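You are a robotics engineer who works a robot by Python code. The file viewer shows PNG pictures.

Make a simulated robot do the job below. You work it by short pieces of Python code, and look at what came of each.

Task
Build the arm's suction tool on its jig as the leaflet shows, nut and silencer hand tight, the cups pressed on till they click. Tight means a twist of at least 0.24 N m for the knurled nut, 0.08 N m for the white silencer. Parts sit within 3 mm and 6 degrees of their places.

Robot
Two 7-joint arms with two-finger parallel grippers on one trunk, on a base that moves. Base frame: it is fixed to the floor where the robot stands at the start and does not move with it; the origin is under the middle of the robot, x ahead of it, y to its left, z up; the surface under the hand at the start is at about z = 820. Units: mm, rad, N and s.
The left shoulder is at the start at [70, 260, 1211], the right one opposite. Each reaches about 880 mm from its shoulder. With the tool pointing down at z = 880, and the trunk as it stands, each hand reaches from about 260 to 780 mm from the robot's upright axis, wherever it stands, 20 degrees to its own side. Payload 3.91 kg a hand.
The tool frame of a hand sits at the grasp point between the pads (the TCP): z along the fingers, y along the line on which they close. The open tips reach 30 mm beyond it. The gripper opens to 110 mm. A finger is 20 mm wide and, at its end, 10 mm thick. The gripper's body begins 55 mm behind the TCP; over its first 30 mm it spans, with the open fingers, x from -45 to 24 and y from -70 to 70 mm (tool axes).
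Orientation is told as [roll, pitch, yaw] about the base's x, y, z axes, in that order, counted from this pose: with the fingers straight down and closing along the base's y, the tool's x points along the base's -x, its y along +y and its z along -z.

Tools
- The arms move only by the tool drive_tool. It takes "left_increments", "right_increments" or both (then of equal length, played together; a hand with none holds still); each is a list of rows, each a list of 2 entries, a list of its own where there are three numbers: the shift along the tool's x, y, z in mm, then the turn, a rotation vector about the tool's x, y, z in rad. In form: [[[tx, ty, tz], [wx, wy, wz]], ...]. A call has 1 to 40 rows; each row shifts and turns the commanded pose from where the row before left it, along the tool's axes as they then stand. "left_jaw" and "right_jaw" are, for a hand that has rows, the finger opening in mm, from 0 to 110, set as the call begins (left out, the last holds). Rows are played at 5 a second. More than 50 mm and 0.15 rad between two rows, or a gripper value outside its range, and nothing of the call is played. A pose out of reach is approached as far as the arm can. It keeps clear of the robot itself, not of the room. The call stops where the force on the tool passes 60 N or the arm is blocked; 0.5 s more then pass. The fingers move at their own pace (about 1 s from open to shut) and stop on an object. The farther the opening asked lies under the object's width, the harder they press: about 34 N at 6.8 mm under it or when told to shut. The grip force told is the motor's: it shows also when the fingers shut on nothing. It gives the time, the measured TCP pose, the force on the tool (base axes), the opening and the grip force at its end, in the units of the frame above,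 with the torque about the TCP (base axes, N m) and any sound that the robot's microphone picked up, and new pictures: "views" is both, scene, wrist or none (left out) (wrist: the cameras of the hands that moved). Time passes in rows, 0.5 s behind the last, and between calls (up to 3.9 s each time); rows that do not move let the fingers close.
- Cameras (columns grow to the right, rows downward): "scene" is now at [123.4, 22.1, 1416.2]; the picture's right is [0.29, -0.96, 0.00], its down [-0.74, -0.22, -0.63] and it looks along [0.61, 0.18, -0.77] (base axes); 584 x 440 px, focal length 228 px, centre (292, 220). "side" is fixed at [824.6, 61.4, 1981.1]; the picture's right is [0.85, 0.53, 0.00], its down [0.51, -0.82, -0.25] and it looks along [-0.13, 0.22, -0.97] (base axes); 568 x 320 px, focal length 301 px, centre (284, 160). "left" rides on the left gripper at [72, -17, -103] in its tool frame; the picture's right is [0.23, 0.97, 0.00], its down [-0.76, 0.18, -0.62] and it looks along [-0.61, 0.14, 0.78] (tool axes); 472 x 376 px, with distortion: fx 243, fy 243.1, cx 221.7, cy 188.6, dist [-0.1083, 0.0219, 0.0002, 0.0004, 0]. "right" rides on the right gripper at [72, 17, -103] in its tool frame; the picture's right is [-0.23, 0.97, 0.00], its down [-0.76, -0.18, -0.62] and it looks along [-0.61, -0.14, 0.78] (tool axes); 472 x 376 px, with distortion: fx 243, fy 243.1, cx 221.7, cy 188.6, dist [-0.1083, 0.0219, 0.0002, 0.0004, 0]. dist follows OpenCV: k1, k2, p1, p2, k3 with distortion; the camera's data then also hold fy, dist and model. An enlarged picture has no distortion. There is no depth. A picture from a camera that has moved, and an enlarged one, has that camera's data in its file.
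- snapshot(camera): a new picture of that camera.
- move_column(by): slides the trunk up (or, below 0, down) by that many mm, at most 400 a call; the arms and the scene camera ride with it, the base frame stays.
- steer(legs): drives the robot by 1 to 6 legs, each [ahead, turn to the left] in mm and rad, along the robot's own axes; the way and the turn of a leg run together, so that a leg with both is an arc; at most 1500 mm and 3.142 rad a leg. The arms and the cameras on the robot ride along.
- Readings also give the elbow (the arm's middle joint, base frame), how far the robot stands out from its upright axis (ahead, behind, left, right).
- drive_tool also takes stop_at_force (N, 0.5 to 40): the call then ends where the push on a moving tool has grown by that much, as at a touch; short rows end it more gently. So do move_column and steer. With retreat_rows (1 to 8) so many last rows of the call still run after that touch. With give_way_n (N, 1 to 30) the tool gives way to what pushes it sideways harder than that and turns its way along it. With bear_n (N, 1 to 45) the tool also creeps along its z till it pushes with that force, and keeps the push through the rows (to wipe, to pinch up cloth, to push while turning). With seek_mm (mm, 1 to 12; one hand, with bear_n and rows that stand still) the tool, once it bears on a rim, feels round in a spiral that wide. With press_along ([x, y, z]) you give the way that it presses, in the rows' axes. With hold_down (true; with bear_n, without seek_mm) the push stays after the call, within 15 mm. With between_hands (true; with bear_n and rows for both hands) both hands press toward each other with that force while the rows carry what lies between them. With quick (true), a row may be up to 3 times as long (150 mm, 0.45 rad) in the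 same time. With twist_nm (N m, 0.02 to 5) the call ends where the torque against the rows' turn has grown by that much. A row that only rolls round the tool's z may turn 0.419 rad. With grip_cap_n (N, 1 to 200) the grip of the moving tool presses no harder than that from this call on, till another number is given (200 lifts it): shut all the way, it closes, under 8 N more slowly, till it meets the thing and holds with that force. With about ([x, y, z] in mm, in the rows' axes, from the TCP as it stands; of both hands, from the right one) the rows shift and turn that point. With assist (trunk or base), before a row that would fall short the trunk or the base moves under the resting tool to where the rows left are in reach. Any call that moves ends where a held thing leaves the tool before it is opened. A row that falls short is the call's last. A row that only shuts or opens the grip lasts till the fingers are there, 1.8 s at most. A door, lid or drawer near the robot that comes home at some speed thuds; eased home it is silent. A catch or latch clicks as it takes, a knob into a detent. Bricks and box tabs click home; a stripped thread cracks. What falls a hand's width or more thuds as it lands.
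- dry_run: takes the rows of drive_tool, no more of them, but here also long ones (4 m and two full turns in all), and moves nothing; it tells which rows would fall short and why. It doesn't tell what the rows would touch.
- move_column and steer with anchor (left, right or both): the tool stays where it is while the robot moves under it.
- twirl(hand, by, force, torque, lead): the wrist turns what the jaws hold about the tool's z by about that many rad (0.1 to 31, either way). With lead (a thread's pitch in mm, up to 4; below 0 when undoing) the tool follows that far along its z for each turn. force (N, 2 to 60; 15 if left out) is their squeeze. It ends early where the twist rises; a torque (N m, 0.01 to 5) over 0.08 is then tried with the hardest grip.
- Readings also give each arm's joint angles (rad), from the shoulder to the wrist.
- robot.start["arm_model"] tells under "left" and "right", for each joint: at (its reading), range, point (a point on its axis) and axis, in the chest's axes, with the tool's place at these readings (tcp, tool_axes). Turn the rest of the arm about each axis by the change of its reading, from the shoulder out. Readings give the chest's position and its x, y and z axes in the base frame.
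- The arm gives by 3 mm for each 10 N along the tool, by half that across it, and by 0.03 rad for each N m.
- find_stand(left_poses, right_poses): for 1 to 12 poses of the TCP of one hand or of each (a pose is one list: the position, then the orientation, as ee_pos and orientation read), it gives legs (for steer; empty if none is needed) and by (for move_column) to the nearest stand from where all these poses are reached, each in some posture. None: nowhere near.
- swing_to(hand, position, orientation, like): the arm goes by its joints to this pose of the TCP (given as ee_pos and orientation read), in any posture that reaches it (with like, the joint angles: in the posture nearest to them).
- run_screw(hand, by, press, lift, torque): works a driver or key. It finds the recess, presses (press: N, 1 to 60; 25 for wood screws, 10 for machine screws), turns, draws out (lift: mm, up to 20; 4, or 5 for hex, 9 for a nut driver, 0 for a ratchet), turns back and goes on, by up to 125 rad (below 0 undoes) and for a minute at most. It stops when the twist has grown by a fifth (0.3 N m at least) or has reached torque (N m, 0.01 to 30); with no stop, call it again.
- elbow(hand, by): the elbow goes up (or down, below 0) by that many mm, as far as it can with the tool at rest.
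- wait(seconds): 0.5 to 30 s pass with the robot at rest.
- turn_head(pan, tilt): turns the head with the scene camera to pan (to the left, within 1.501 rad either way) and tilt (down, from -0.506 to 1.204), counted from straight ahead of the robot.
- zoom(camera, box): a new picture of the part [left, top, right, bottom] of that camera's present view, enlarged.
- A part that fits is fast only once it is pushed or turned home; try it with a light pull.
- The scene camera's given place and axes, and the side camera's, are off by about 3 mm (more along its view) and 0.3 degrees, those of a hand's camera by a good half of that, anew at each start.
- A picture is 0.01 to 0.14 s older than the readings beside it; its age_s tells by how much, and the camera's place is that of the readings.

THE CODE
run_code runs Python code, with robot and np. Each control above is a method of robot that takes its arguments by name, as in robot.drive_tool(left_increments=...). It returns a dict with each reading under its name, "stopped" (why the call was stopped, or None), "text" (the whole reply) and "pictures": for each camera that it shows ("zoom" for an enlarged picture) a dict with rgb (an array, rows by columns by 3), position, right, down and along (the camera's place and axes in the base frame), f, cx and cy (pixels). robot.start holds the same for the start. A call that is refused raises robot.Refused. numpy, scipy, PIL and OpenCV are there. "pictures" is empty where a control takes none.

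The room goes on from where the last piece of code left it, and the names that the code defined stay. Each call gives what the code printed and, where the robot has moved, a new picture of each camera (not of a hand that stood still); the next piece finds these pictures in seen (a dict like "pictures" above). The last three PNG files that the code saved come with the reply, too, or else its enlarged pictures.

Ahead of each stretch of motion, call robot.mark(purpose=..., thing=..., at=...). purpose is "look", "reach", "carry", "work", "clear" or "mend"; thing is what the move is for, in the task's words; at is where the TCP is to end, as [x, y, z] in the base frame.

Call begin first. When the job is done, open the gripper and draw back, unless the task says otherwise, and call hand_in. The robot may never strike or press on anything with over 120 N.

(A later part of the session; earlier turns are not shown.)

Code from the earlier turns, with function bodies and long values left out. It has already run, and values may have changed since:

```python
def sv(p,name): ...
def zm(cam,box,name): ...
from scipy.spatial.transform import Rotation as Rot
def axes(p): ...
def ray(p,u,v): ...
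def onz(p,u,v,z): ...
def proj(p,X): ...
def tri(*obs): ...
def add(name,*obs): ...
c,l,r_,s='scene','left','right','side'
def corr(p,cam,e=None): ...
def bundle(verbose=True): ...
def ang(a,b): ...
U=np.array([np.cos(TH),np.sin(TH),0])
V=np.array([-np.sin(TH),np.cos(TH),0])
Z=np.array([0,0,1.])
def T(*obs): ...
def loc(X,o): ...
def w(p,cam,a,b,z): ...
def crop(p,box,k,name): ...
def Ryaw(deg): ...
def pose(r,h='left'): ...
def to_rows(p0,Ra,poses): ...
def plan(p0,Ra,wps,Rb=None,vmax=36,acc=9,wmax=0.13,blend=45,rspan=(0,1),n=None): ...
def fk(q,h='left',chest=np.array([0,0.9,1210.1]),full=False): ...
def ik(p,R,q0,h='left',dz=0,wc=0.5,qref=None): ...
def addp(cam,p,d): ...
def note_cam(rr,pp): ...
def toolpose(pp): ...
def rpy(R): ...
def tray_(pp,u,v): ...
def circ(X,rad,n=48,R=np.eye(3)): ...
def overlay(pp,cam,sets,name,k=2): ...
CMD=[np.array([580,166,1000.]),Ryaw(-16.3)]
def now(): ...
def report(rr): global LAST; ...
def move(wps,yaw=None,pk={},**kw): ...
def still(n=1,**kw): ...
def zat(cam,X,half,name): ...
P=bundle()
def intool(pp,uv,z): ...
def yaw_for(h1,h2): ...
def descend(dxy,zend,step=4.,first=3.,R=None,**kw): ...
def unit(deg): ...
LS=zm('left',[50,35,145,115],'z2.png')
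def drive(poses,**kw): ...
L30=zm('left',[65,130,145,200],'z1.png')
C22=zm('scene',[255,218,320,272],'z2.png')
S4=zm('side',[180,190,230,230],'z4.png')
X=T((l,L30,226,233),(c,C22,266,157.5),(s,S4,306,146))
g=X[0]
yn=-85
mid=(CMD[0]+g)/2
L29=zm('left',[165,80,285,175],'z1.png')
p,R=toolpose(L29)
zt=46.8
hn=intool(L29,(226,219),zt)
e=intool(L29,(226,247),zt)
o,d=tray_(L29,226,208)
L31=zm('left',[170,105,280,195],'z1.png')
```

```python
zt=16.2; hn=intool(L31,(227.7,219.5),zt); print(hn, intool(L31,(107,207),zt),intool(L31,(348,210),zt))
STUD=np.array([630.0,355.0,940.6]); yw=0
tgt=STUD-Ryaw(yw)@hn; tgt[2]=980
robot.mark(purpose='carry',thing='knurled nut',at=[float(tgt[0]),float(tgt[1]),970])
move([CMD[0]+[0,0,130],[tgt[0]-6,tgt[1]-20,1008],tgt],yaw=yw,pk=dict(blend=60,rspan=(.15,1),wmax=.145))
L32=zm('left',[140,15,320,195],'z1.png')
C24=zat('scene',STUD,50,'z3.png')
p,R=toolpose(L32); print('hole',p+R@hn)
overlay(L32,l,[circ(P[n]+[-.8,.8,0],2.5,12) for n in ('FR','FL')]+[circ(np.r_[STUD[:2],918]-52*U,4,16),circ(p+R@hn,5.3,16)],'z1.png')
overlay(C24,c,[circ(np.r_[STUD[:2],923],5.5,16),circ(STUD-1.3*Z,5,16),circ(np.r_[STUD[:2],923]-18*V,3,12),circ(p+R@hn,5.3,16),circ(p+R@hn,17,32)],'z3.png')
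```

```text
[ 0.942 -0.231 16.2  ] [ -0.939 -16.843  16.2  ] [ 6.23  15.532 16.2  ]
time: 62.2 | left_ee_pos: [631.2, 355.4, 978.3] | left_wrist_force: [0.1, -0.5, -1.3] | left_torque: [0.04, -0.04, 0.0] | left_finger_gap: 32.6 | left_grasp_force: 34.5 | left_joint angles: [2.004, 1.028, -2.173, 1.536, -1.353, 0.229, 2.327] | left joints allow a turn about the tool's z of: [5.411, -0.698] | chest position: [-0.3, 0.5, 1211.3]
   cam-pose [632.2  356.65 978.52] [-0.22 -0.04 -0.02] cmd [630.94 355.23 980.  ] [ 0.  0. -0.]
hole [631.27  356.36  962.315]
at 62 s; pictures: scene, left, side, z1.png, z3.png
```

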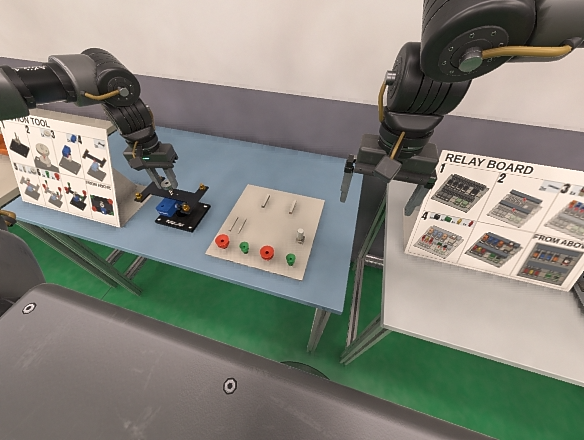

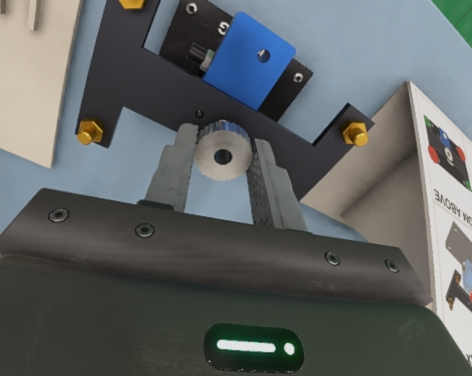

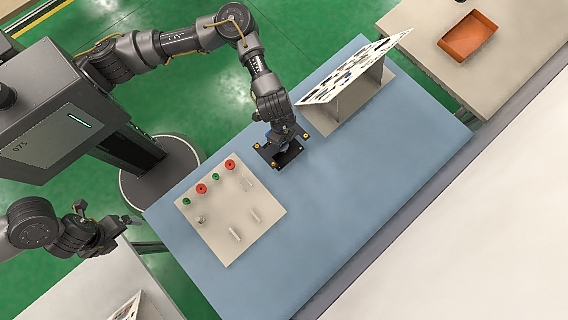

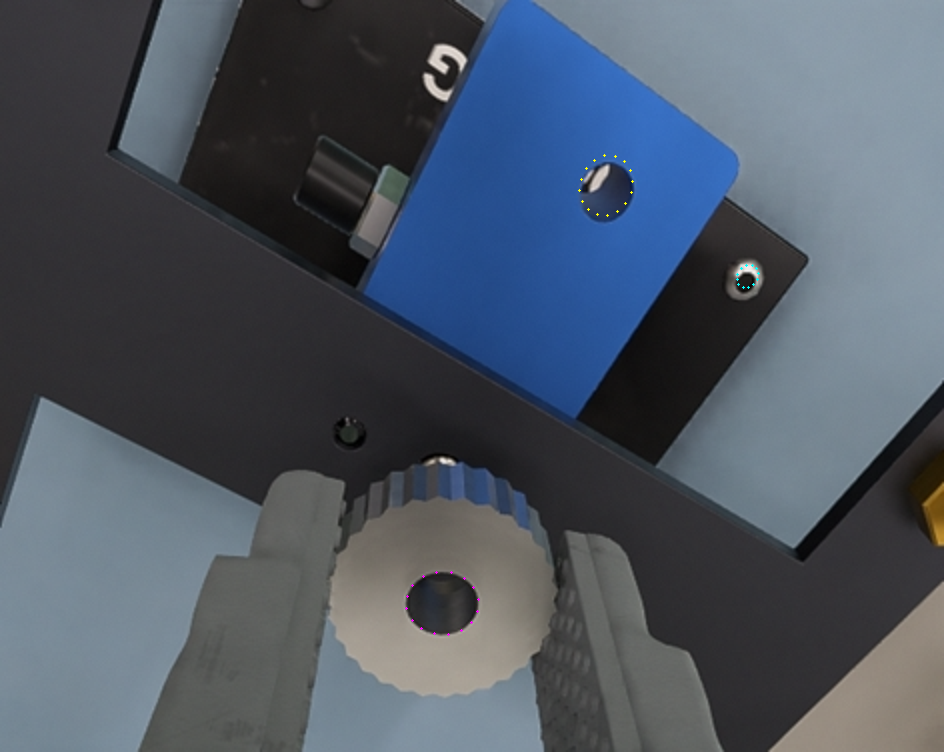

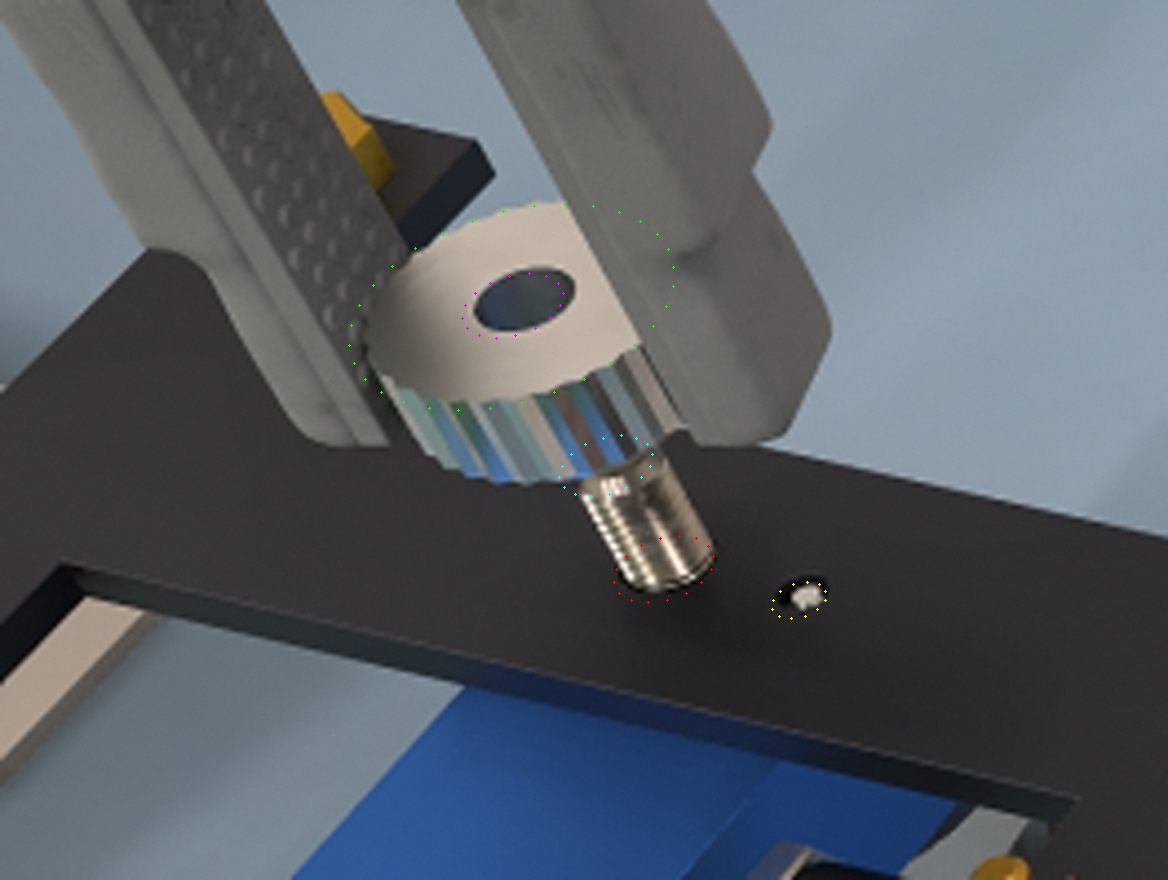

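```python
print('stud by pin',onz(corr(L32,l),174.5,216.5,923)+18*V)
rr=descend((-0.75,-0.8),962,first=2,step=2,stop_at_force=5)
L33=zm('left',[170,105,280,195],'z1.png')
C25=zat('scene',STUD,50,'z3.png')
```

```text
stud by pin [630.161 355.558 923.   ]
time: 64.7 | left_ee_pos: [630.4, 355.1, 963.4] | left_wrist_force: [-1.5, -0.8, -1.4] | left_torque: [0.03, 0.01, -0.02] | left_finger_gap: 32.8 | left_grasp_force: 34.8 | left_joint angles: [1.99, 1.025, -2.204, 1.546, -1.304, 0.222, 2.34] | left joints allow a turn about the tool's z of: [5.411, -0.698] | chest position: [0.6, 0.1, 1211.2] | stopped in row 9 (left hand): the force on the tool changed by as much as was asked; the commanded pose now lies on the row's line, as far along as the tool got
   cam-pose [631.46 355.42 964.19] [-0.17 -0.09  0.04] cmd [630.19 354.43 962.  ] [ 0.  0. -0.]
at 65 s; pictures: scene, left, side, z1.png, z3.png
```

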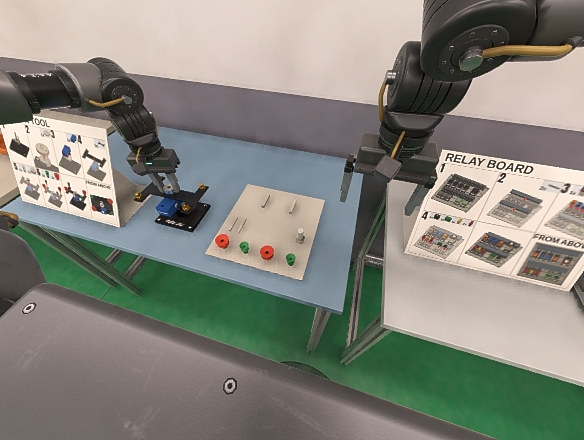

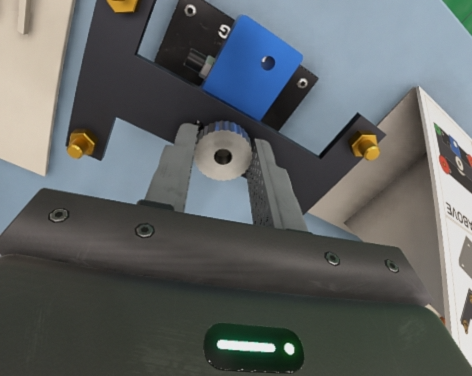

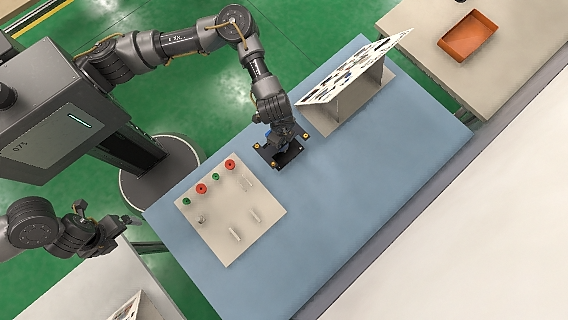

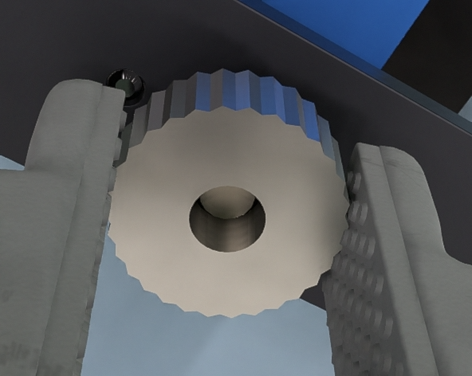

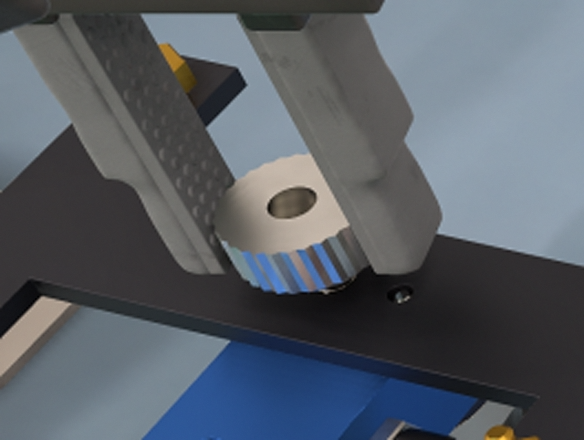

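```python
robot.mark(purpose='work',thing='knurled nut',at=[630,355,956])
def screw_poses(angle,axis_tool,lead=1.5,step=.4,pre=0.):
    n=int(np.ceil(abs(angle)/step)); ax=CMD[0]+CMD[1]@axis_tool; out=[]
    for a in np.arange(1,n+1)/n*angle:
        R=CMD[1]@Rot.from_rotvec([0,0,a]).as_matrix(); out.append((ax-R@axis_tool-Z*(pre+lead*a/(2*np.pi)),R))
    return out
rr=drive(screw_poses(4.7,np.array([.94,-.23,0]),pre=1.2),twist_nm=0.2)
L34=zm('left',[170,105,280,195],'z1.png')
C26=zat('scene',STUD,50,'z3.png')
```

```text
time: 67.5 | left_ee_pos: [629.9, 355.1, 963.2] | left_wrist_force: [-0.3, -1.7, 1.0] | left_torque: [-0.06, -0.01, 0.02] | left_finger_gap: 32.3 | left_grasp_force: 33.4 | left_joint angles: [2.047, 1.005, -2.318, 1.562, -1.23, 0.251, -2.337] | left joints allow a turn about the tool's z of: [0.698, -5.411] | chest position: [0.5, -0.3, 1211.7]
   cam-pose [630.13 356.02 961.53] [-0.16  0.11 90.62] cmd [629.01 355.14 961.47] [ 0.    0.   90.71]
at 67 s; pictures: scene, left, side, z1.png, z3.png
```

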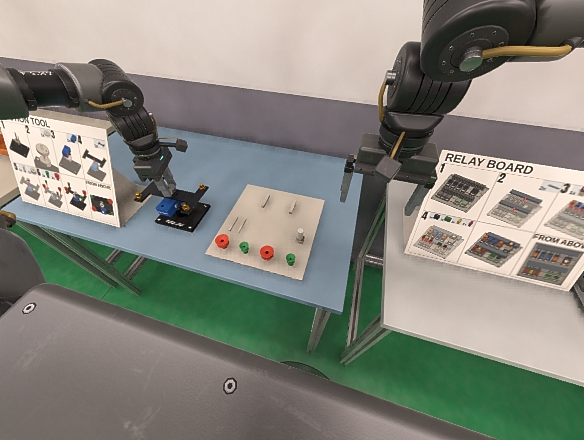

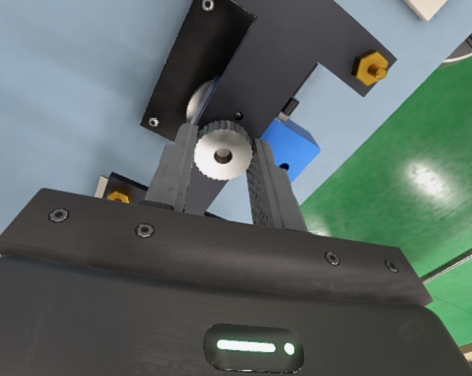

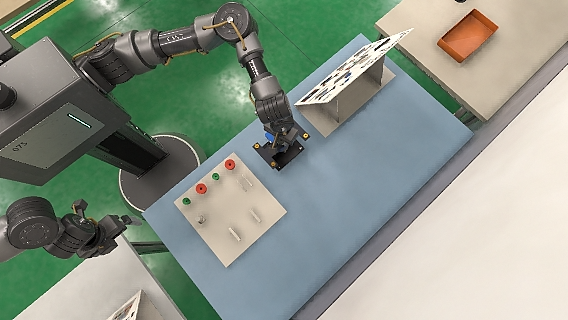

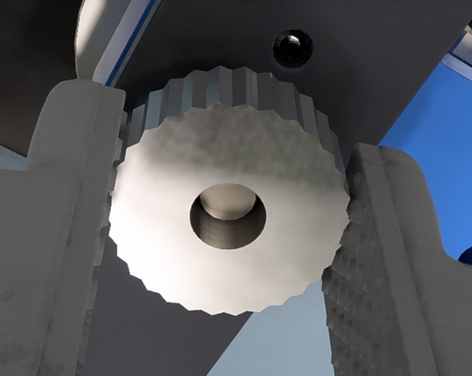

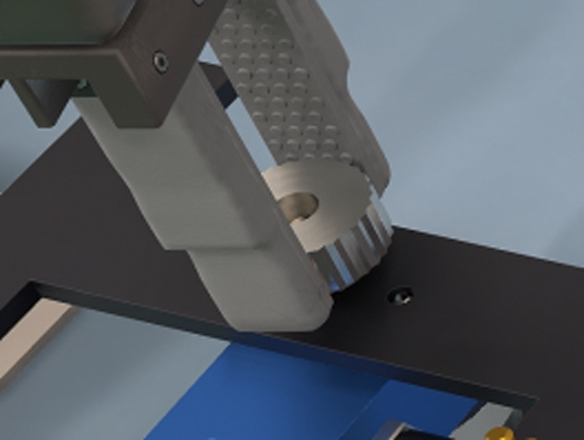

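```python
ax=np.array([629.1,353.85,CMD[0][2]+.5]); Rs=CMD[1].copy(); ps=CMD[0].copy()
# the first row only opens the grip; the rest roll back, the last one centres the hand
poses=[(ps,Rs)]+[(ps,Rs@Rot.from_rotvec([0,0,-.4*i]).as_matrix()) for i in range(1,11)]+[(ax,Rs@Rot.from_rotvec([0,0,-4.14]).as_matrix())]
drive(poses,left_jaw=42)
rr=robot.twirl(hand='left',by=31,force=15,torque=0.35,lead=1.5)
p,R=report(rr)
L35=zm('left',[170,105,280,195],'z1.png')
C27=zat('scene',STUD,50,'z3.png')
```

```text
time: 70.5 | left_ee_pos: [630.9, 354.1, 963.2] | left_wrist_force: [-0.3, 0.4, -0.3] | left_torque: [0.02, -0.02, 0.01] | left_finger_gap: 42.8 | left_grasp_force: 0.0 | left_joint angles: [1.951, 1.035, -2.14, 1.543, -1.34, 0.194, 1.778] | left joints allow a turn about the tool's z of: [4.887, -1.222] | chest position: [0.5, -0.2, 1211.1]
   cam-pose [629.46 355.85 962.6 ] [  0.14  -0.03 -31.78] cmd [629.1  353.85 961.97] [  0.     0.   -32.09]
time: 129.0 | left_ee_pos: [629.4, 356.7, 956.6] | left_wrist_force: [-0.5, 0.4, -0.5] | left_mean force: [-0.66, -0.24, 0.06] | left_torque: [-0.01, 0.01, 0.0] | left_finger_gap: 50.0 | left_grasp_force: 0.1 | left_joint angles: [1.765, 1.07, -1.841, 1.501, -1.48, 0.101, 1.864] | chest position: [0.7, 0.1, 1210.7] | fingers rolled: 20.717 | strokes: 10 | stopped: the twist at the wrist rose to the torque asked for
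   cam-pose [630.59 354.89 956.26] [ -0.14  -0.06 -23.86] cmd [629.1  353.85 961.97] [  0.     0.   -32.09]
at 129 s; pictures: scene, left, side, z1.png, z3.png
```

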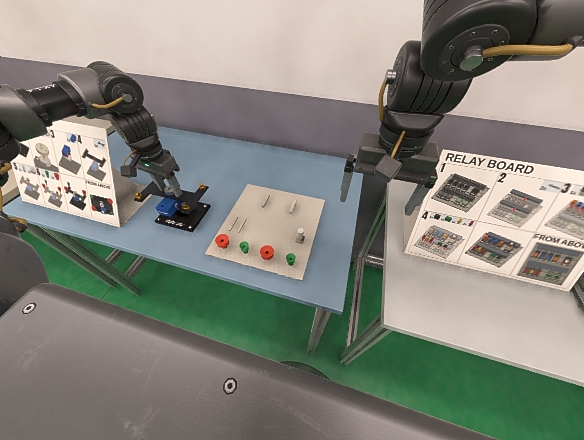

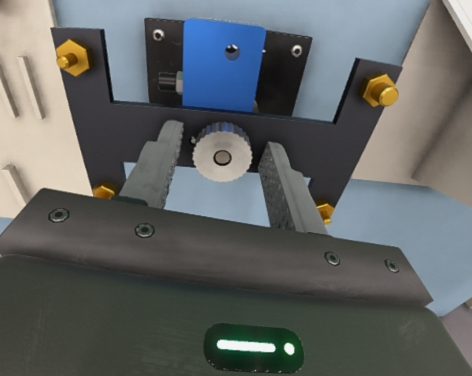

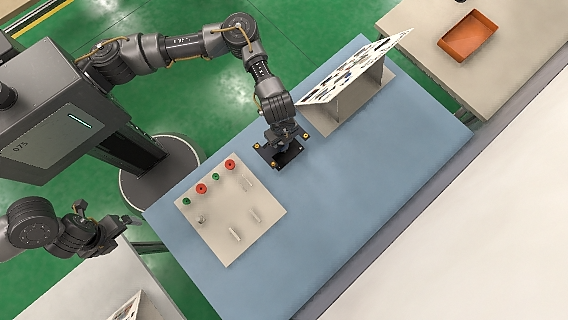

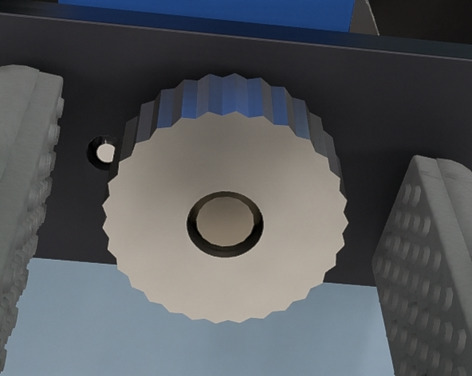

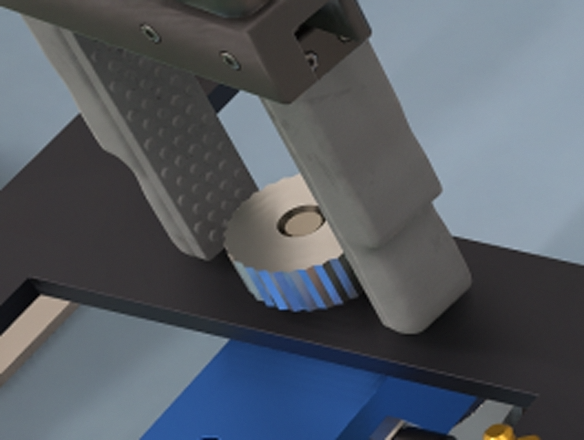

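```python
CMD[0]=np.array([630.0,355.3,956.4]); CMD[1]=Ryaw(-23.9)
L36=zm('left',[190,15,280,90],'z1.png')
L37=zm('left',[35,25,115,90],'z2.png')
L38=zm('left',[340,60,420,125],'z3.png')
print('stud',onz(corr(L35,l),225,221.5,940.6),onz(corr(L35,l),225,224,941), intool(L35,(225,222.5),15.5))
```

```text
stud [629.557 354.656 940.6  ] [629.712 354.629 941.   ] [ 0.802 -0.582 15.5  ]
at 129 s; pictures: z1.png, z2.png, z3.png
```

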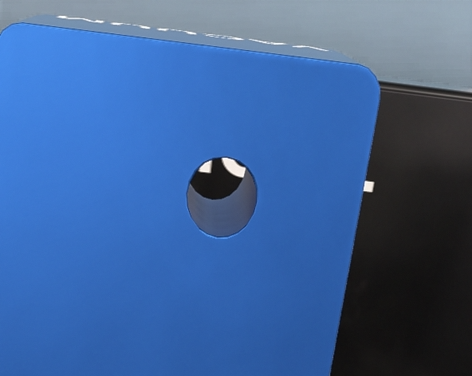

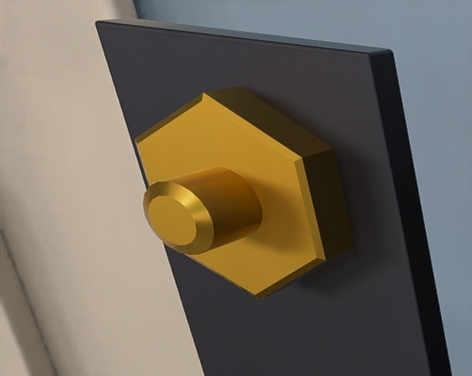

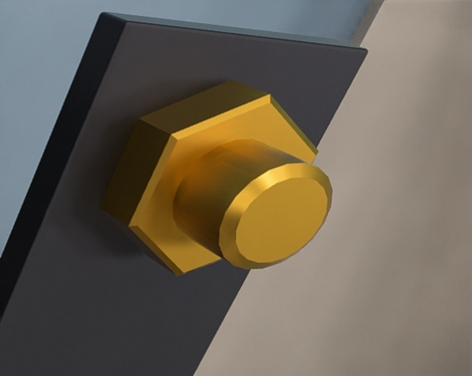

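```python
C28=zat('scene',P['sil']-22*Z,42,'z1.png')
C29=zm('scene',[203,205,325,280],'z2.png')
S5=zm('side',[175,152,250,232],'z3.png')
for n in ('sil','red1','green1','red2','green2'): print(n,proj(corr(C29,c),P[n]),proj(corr(S5,s),P[n]))
sl=P['sil']
overlay(C28,c,[circ(sl-Z*.7,9.2,24),circ(sl-32*Z,9.2,24),circ(sl-38*Z,9.2,24)],'z1.png')
for uv in [(199,83),(371,125),(370,287)]: print([loc(onz(corr(LS,l),*uv,z),sl) for z in (838,840,842)])
```

```text
sil [467.278 163.544] [225.647 268.071]
red1 [ 92.433 211.406] [354.549  50.646]
green1 [197.295 239.049] [297.535  98.28 ]
red2 [306.339 267.356] [239.355 147.044]
green2 [419.797 297.066] [179.932 196.932]
[array([-11.768, -12.304, 838.   ]), array([-12.256, -11.365, 840.   ]), array([-12.745, -10.425, 842.   ])]
[array([-12.197,  11.847, 838.   ]), array([-12.68,  12.49, 840.  ]), array([-13.163,  13.133, 842.   ])]
[array([ 11.833,  11.403, 838.   ]), array([ 11.055,  12.051, 840.   ]), array([ 10.277,  12.7  , 842.   ])]
at 129 s; pictures: z2.png, z3.png, z1.png
```

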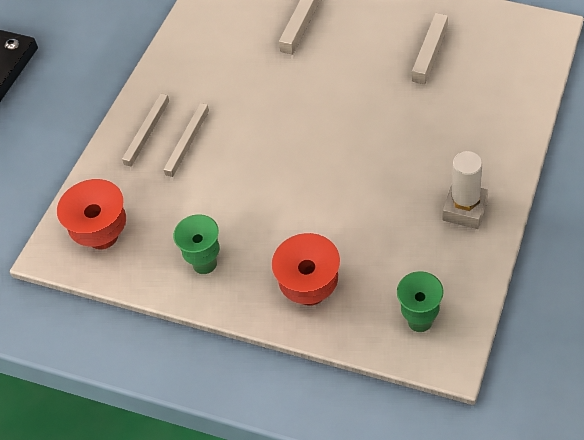

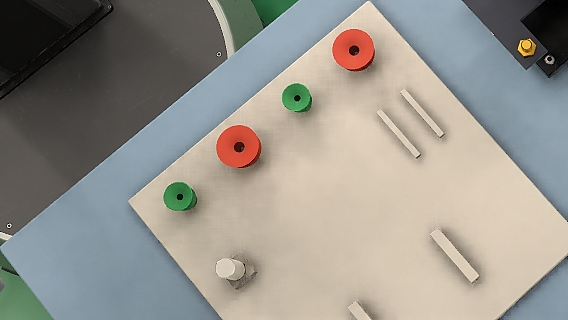

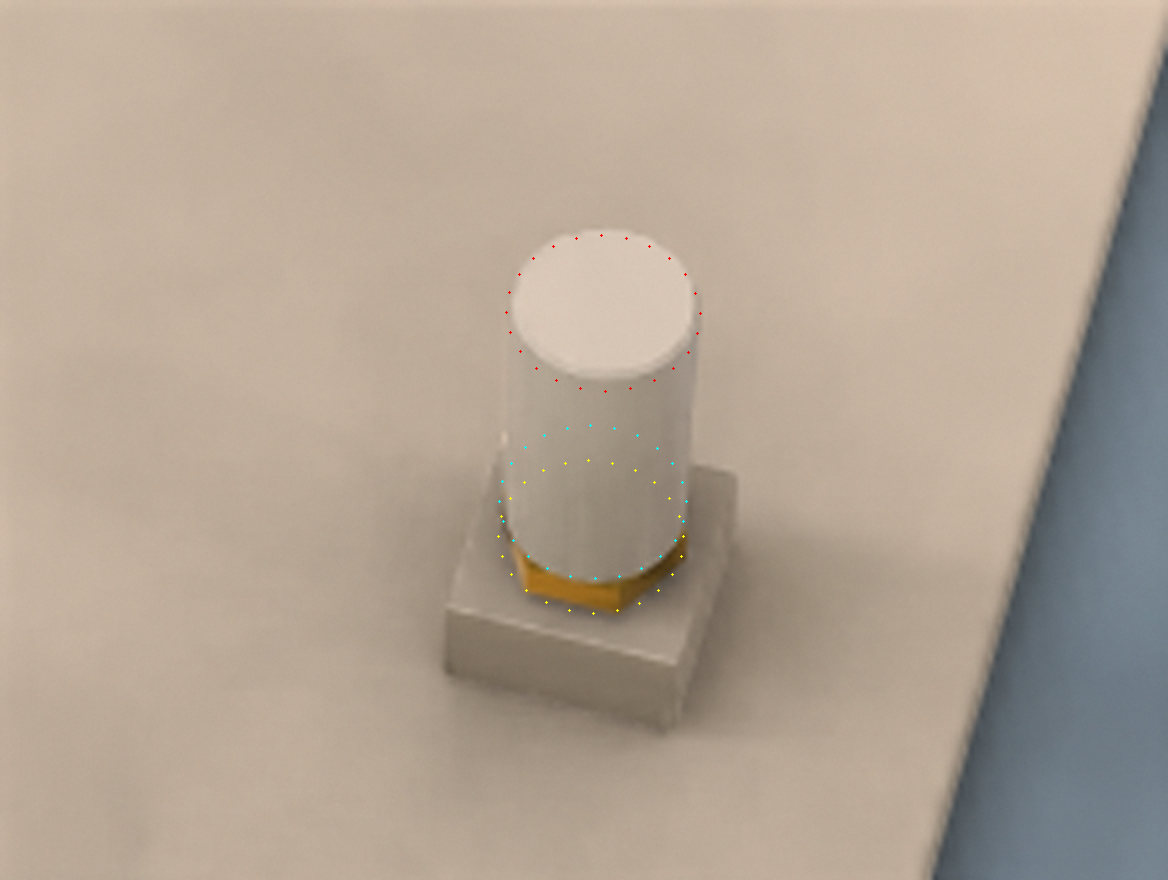

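```python
s0=onz(corr(L35,l),225,221.5,940.6); dd=STUD-s0
PORT=onz(corr(L36,l),222.3,197.3,918)+dd
BZ=940.2
B={'NR':onz(corr(L37,l),173,221,BZ)+dd,'NL':onz(corr(L38,l),282,221,BZ)+dd}
print('port',PORT,loc(PORT,STUD),{k:loc(v,STUD) for k,v in B.items()},np.linalg.norm(B['NR']-B['NL']))
print('port dia',w(L36,l,(187,197),(257.5,197),918))
g=P['sil'].copy(); ys=-70
robot.mark(purpose='reach',thing='white silencer',at=[float(g[0]),float(g[1]),887])
poses=plan(CMD[0],CMD[1],[np.r_[CMD[0][:2],1008],np.r_[g[:2],985],np.r_[g[:2],920]],Ryaw(ys),rspan=(.18,.95),blend=35,wmax=.145)
dr=robot.dry_run(left_increments=to_rows(*CMD,poses)); print(len(poses),dr['text'])
if 'fall short' not in dr['text']:
    drive(poses,left_jaw=44)
    L39=zm('left',[165,80,285,175],'z1.png')
    print(proj(corr(L39,l),g))
```

```text
port [580.972 369.434 918.   ] [-51.109   0.093 918.   ] {'NR': array([-44.649, -80.736, 940.2  ]), 'NL': array([-44.482,  80.915, 940.2  ])} 161.6503768143967
port dia 8.0
20 every row is in reach
time: 133.3 | left_ee_pos: [518.5, -40.6, 920.8] | left_wrist_force: [0.6, -0.6, -0.5] | left_torque: [0.03, 0.03, 0.01] | left_finger_gap: 44.4 | left_grasp_force: 0.0 | left_joint angles: [1.801, 0.218, -2.039, 1.745, -1.122, 0.155, 2.145] | left joints allow a turn about the tool's z of: [5.236, -0.873] | chest position: [0.8, -0.1, 1210.8]
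   cam-pose [518.84 -41.24 920.36] [ -0.31  -0.1  -70.13] cmd [519.61 -39.92 920.  ] [  0.   0. -70.]
[237.674 230.226]
at 133 s; pictures: scene, left, side, z1.png
```

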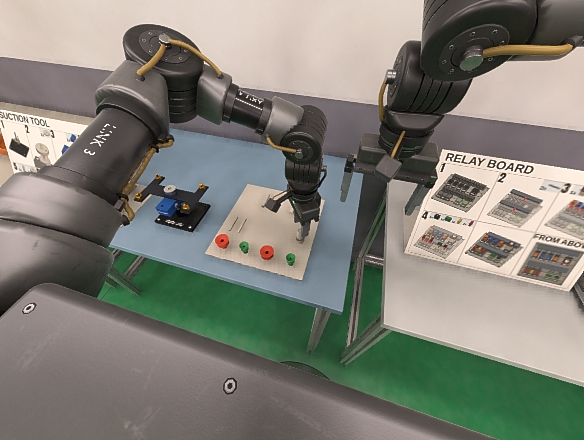

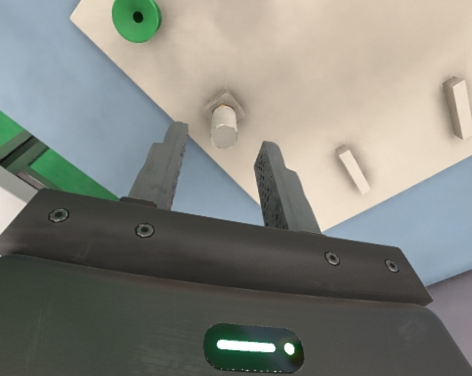

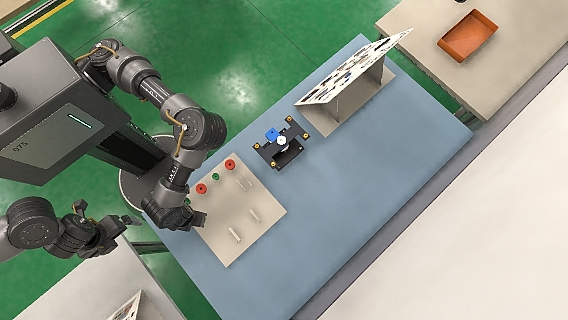

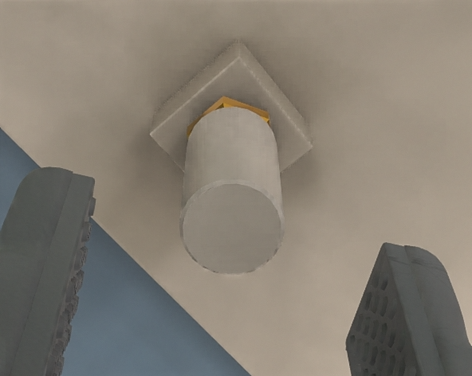

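```python
BZ=941.3
B={'NR':onz(corr(L37,l),173,221,BZ)+dd,'NL':onz(corr(L38,l),282,221,BZ)+dd}; print({k:loc(v,STUD) for k,v in B.items()})
C30=zat('scene',STUD-15*Z,80,'z2.png')
p,R=toolpose(L39); zt=41.5
hs=intool(L39,(232,229),zt); print(hs)
move([CMD[0]+R@(hs-[0,0,8])],left_jaw=34)
still(1,left_jaw=0)
L40=zm('left',[175,105,275,190],'z1.png')
C31=zat('scene',P['sil']-22*Z,42,'z3.png')
```

```text
{'NR': array([-44.903, -80.052, 941.3  ]), 'NL': array([-44.738,  80.105, 941.3  ])}
[ 1.005  0.417 41.5  ]
time: 134.6 | left_ee_pos: [518.2, -39.5, 886.9] | left_wrist_force: [0.0, 0.2, 0.8] | left_torque: [0.04, 0.0, 0.01] | left_finger_gap: 34.2 | left_grasp_force: 0.1 | left_joint angles: [1.733, 0.211, -2.061, 1.71, -1.096, 0.101, 2.119] | left joints allow a turn about the tool's z of: [5.236, -0.873] | chest position: [0.7, -0.2, 1210.8]
   cam-pose [519.37 -38.64 887.86] [ -0.32  -0.02 -70.03] cmd [519.51 -38.95 886.5 ] [  0.   0. -70.]
time: 135.4 | left_ee_pos: [518.5, -39.5, 887.0] | left_wrist_force: [0.2, 0.3, 0.5] | left_mean force: [-0.05, -0.1, 0.28] | left_torque: [0.01, -0.01, -0.02] | left_finger_gap: 16.2 | left_grasp_force: 33.9 | left_joint angles: [1.733, 0.211, -2.061, 1.709, -1.096, 0.101, 2.119] | left joints allow a turn about the tool's z of: [5.236, -0.873] | chest position: [0.6, -0.1, 1210.8]
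   cam-pose [519.61 -38.65 887.98] [ -0.31  -0.04 -70.02] cmd [519.51 -38.95 886.5 ] [  0.   0. -70.]
at 135 s; pictures: scene, left, side, z2.png, z1.png, z3.png
```

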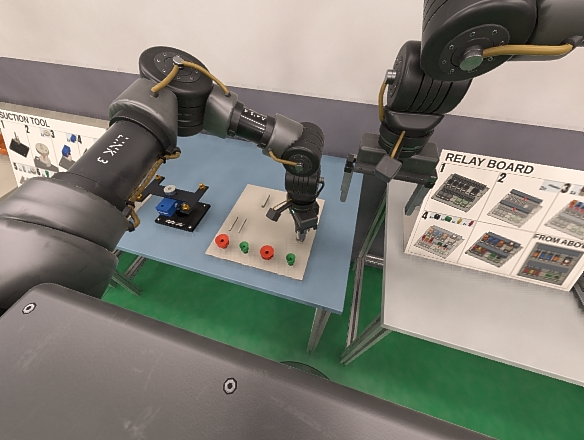

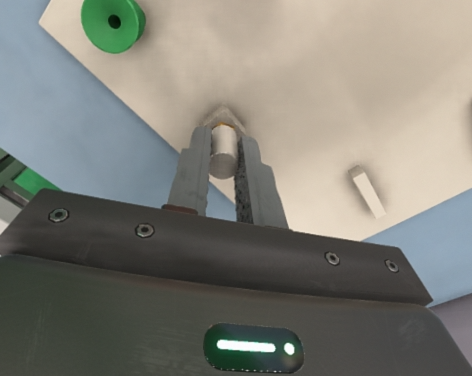

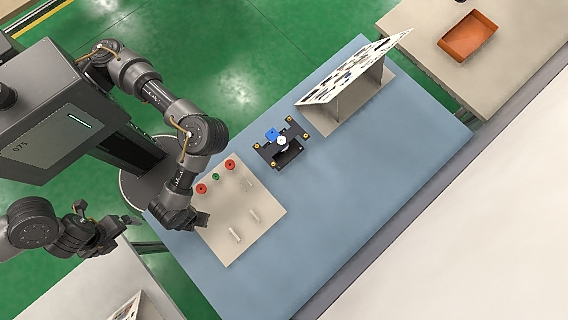

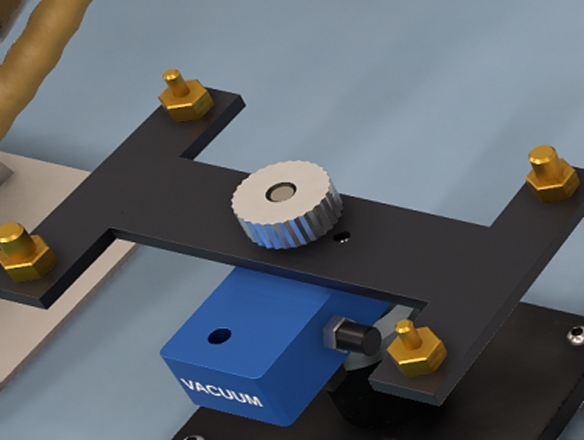

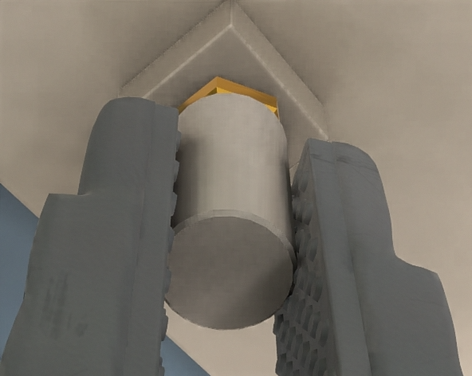

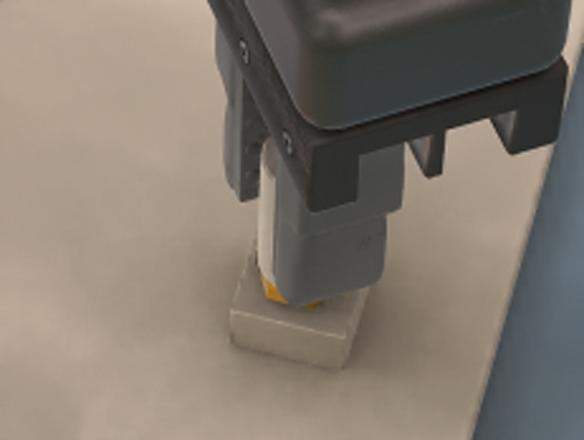

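```python
hs=intool(L40,(229.5,272.5),8.3); print(hs, intool(L40,(226,93),41.3))
PORT=np.r_[(STUD-51.5*U+0.1*V)[:2],918]; ys=-30
tgt=PORT-Ryaw(ys)@hs; tgt[2]=992
robot.mark(purpose='carry',thing='white silencer',at=[float(tgt[0]),float(tgt[1]),970])
move([np.r_[CMD[0][:2],1015],[tgt[0]-2,tgt[1]-8,1035],tgt],yaw=ys,pk=dict(blend=60,rspan=(.2,1),wmax=.145))
L41=zm('left',[175,70,275,185],'z1.png')
C32=zat('scene',PORT+22*Z,42,'z3.png')
p,R=toolpose(L41); print('axis',p+R@hs)
def tl(x,z): return p+R@np.r_[x[:2],z]
overlay(L41,l,[circ(PORT,4,16),circ(tl(hs,9),9,24),circ(tl(hs,41.3),9,24)],'z1.png')
overlay(C32,c,[circ(PORT,4,16),circ(tl(hs,57),3.7,16),circ(tl(hs,41.3),9,24)],'z3.png')
```

```text
[-0.068  0.27   8.3  ] [ 8.782 -2.296 41.3  ]
time: 140.2 | left_ee_pos: [581.7, 369.1, 992.4] | left_wrist_force: [0.0, 0.1, 0.6] | left_torque: [0.01, 0.01, 0.02] | left_finger_gap: 16.2 | left_grasp_force: 33.7 | left_joint angles: [2.201, 1.127, -2.325, 1.766, -1.356, 0.223, 1.899] | left joints allow a turn about the tool's z of: [4.887, -1.047] | chest position: [-1.5, -0.8, 1209.0]
   cam-pose [579.98 370.81 991.51] [ -0.26   0.19 -29.95] cmd [580.4  369.35 992.  ] [  0.   0. -30.]
axis [580.134 370.987 983.21 ]
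at 140 s; pictures: scene, left, side, z1.png, z3.png
```

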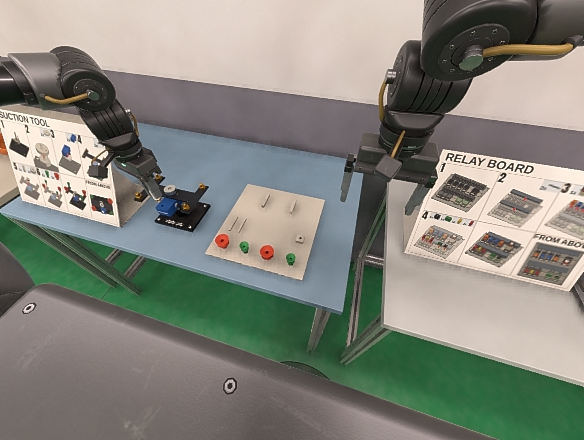

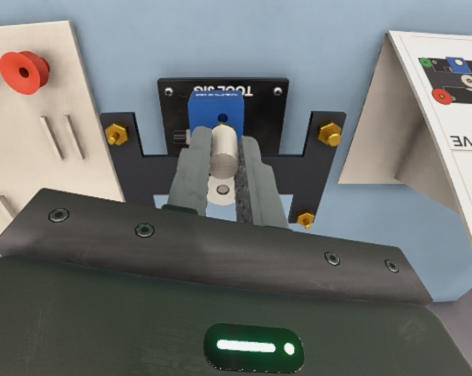

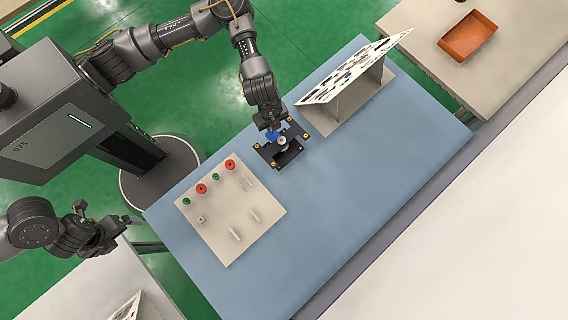

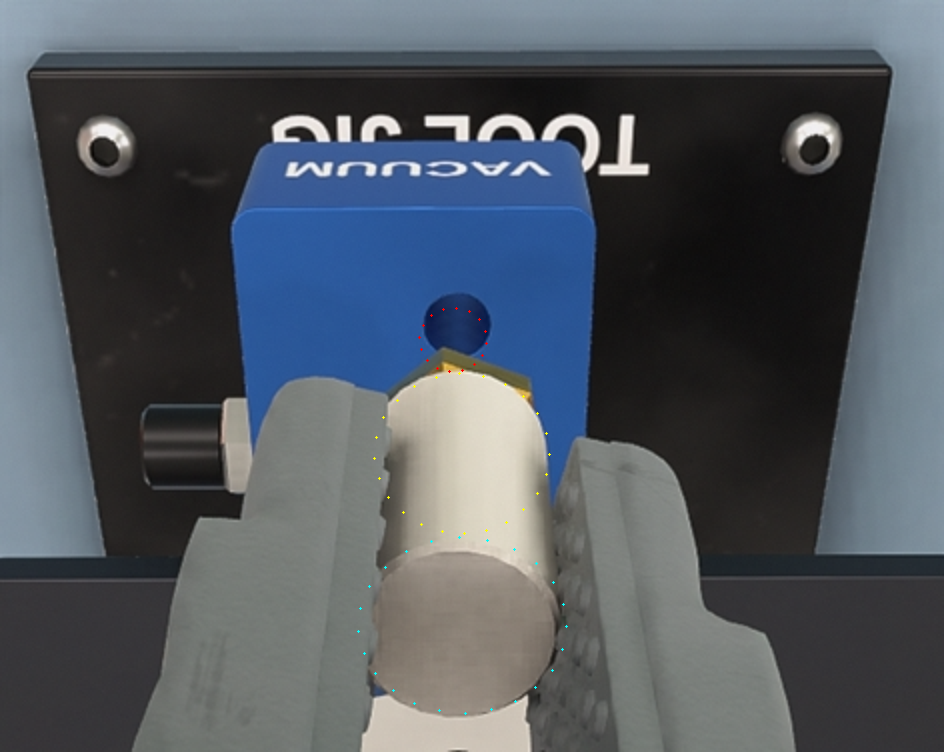

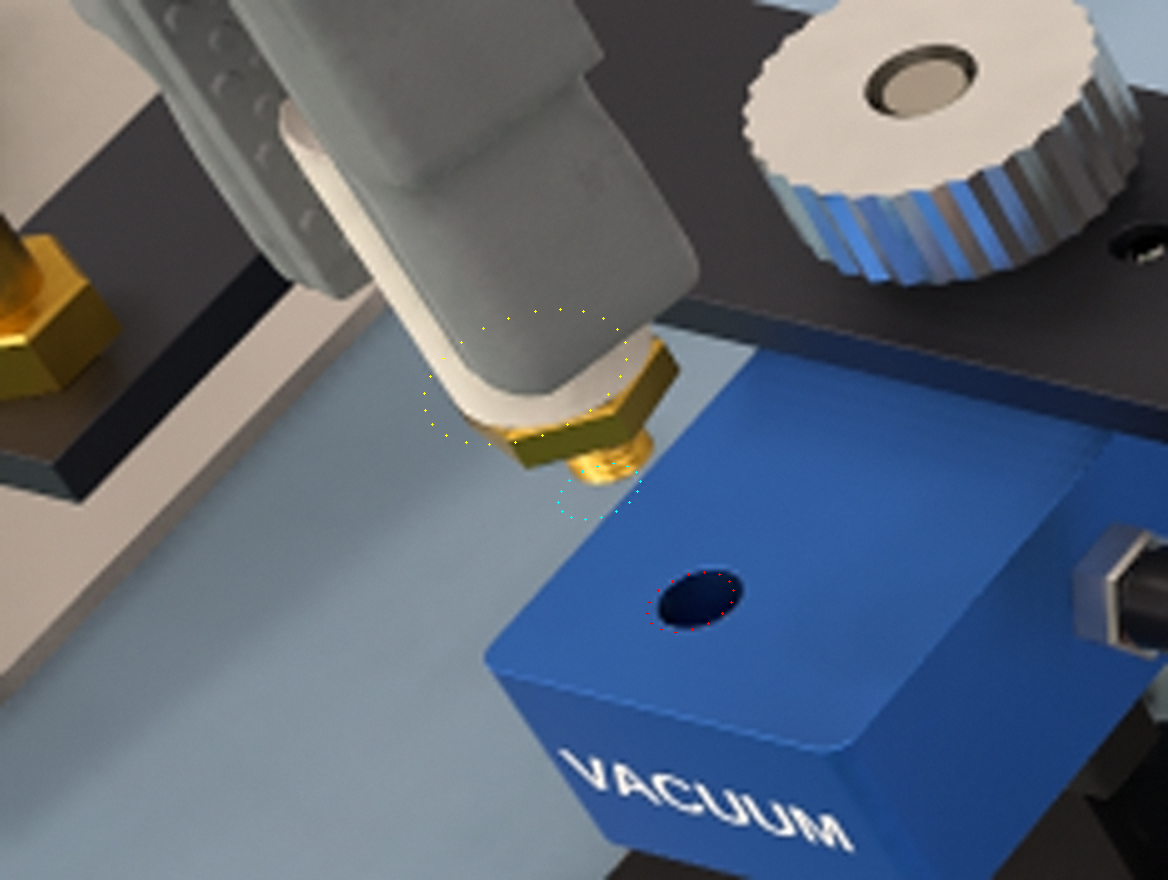

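```python
pp_=onz(corr(L41,l),228.7,162.5,917.6); d=pp_-tl(hs,55); print(pp_,d)
rr=descend(d[:2]*0.9,964,first=4,step=2.5,stop_at_force=4)
L42=zm('left',[175,95,275,190],'z1.png')
C33=zat('scene',PORT+15*Z,42,'z3.png')
```

```text
[579.15  370.578 917.6  ] [ -0.747  -0.3   -18.91 ]
time: 142.9 | left_ee_pos: [581.1, 369.5, 967.5] | left_wrist_force: [0.7, 1.6, -0.2] | left_torque: [0.06, 0.0, -0.01] | left_finger_gap: 16.1 | left_grasp_force: 33.4 | left_joint angles: [2.14, 1.134, -2.321, 1.768, -1.307, 0.185, 1.906] | left joints allow a turn about the tool's z of: [4.887, -1.047] | chest position: [-1.8, -0.5, 1209.0] | stopped in row 11 (left hand): the force on the tool changed by as much as was asked; the commanded pose now lies on the row's line, as far along as the tool got
   cam-pose [580.7  369.89 967.66] [ -0.16   0.09 -30.01] cmd [579.73 369.08 964.  ] [  0.   0. -30.]
at 143 s; pictures: scene, left, side, z1.png, z3.png
```

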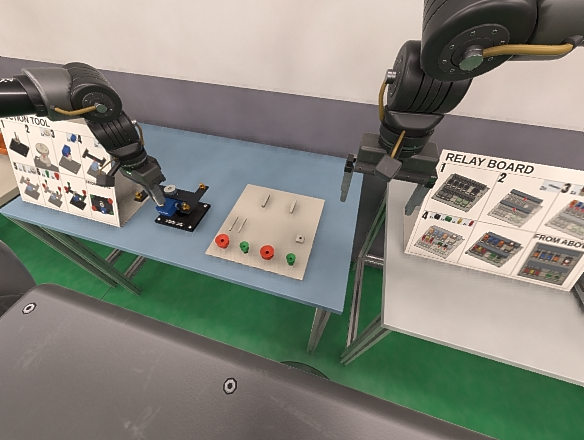

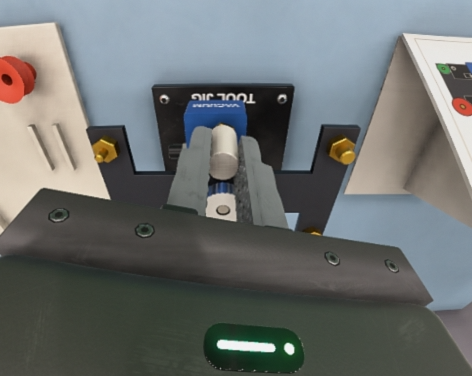

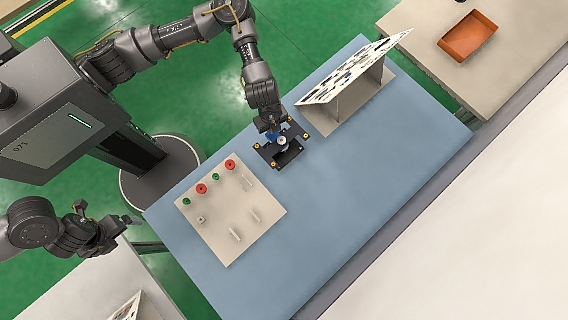

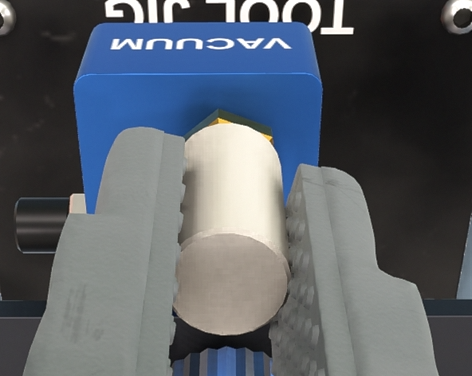

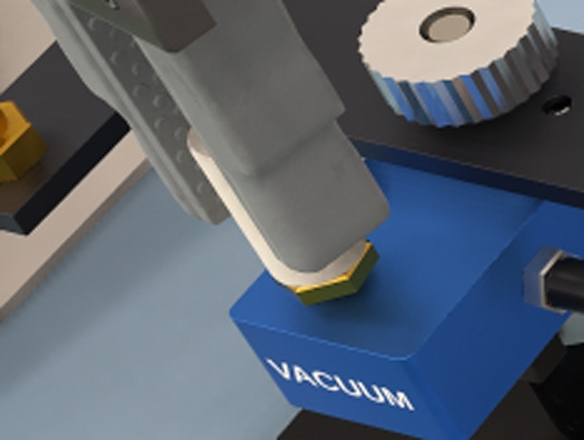

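```python
robot.mark(purpose='work',thing='white silencer',at=[580,370,964])
poses=[(a+[.15,.25,0],b) for a,b in screw_poses(4.4,np.array([0,.15,0]),lead=1.0,pre=1.2)]
rr=drive(poses,twist_nm=0.1)
L43=zm('left',[175,95,275,190],'z1.png')
C34=zat('scene',PORT+15*Z,42,'z3.png')
```

```text
time: 145.6 | left_ee_pos: [580.2, 368.8, 967.8] | left_wrist_force: [2.6, 1.1, 2.3] | left_torque: [0.04, -0.03, 0.02] | left_finger_gap: 16.1 | left_grasp_force: 34.1 | left_joint angles: [2.175, 1.124, -2.379, 1.778, -1.271, 0.188, -2.487] | left joints allow a turn about the tool's z of: [0.524, -5.411] | chest position: [-1.6, -0.8, 1208.8]
   cam-pose [580.05 368.89 967.8 ] [-0.09 -0.08 77.68] cmd [580.1  369.43 965.68] [ 0.   0.  77.9]
at 146 s; pictures: scene, left, side, z1.png, z3.png
```

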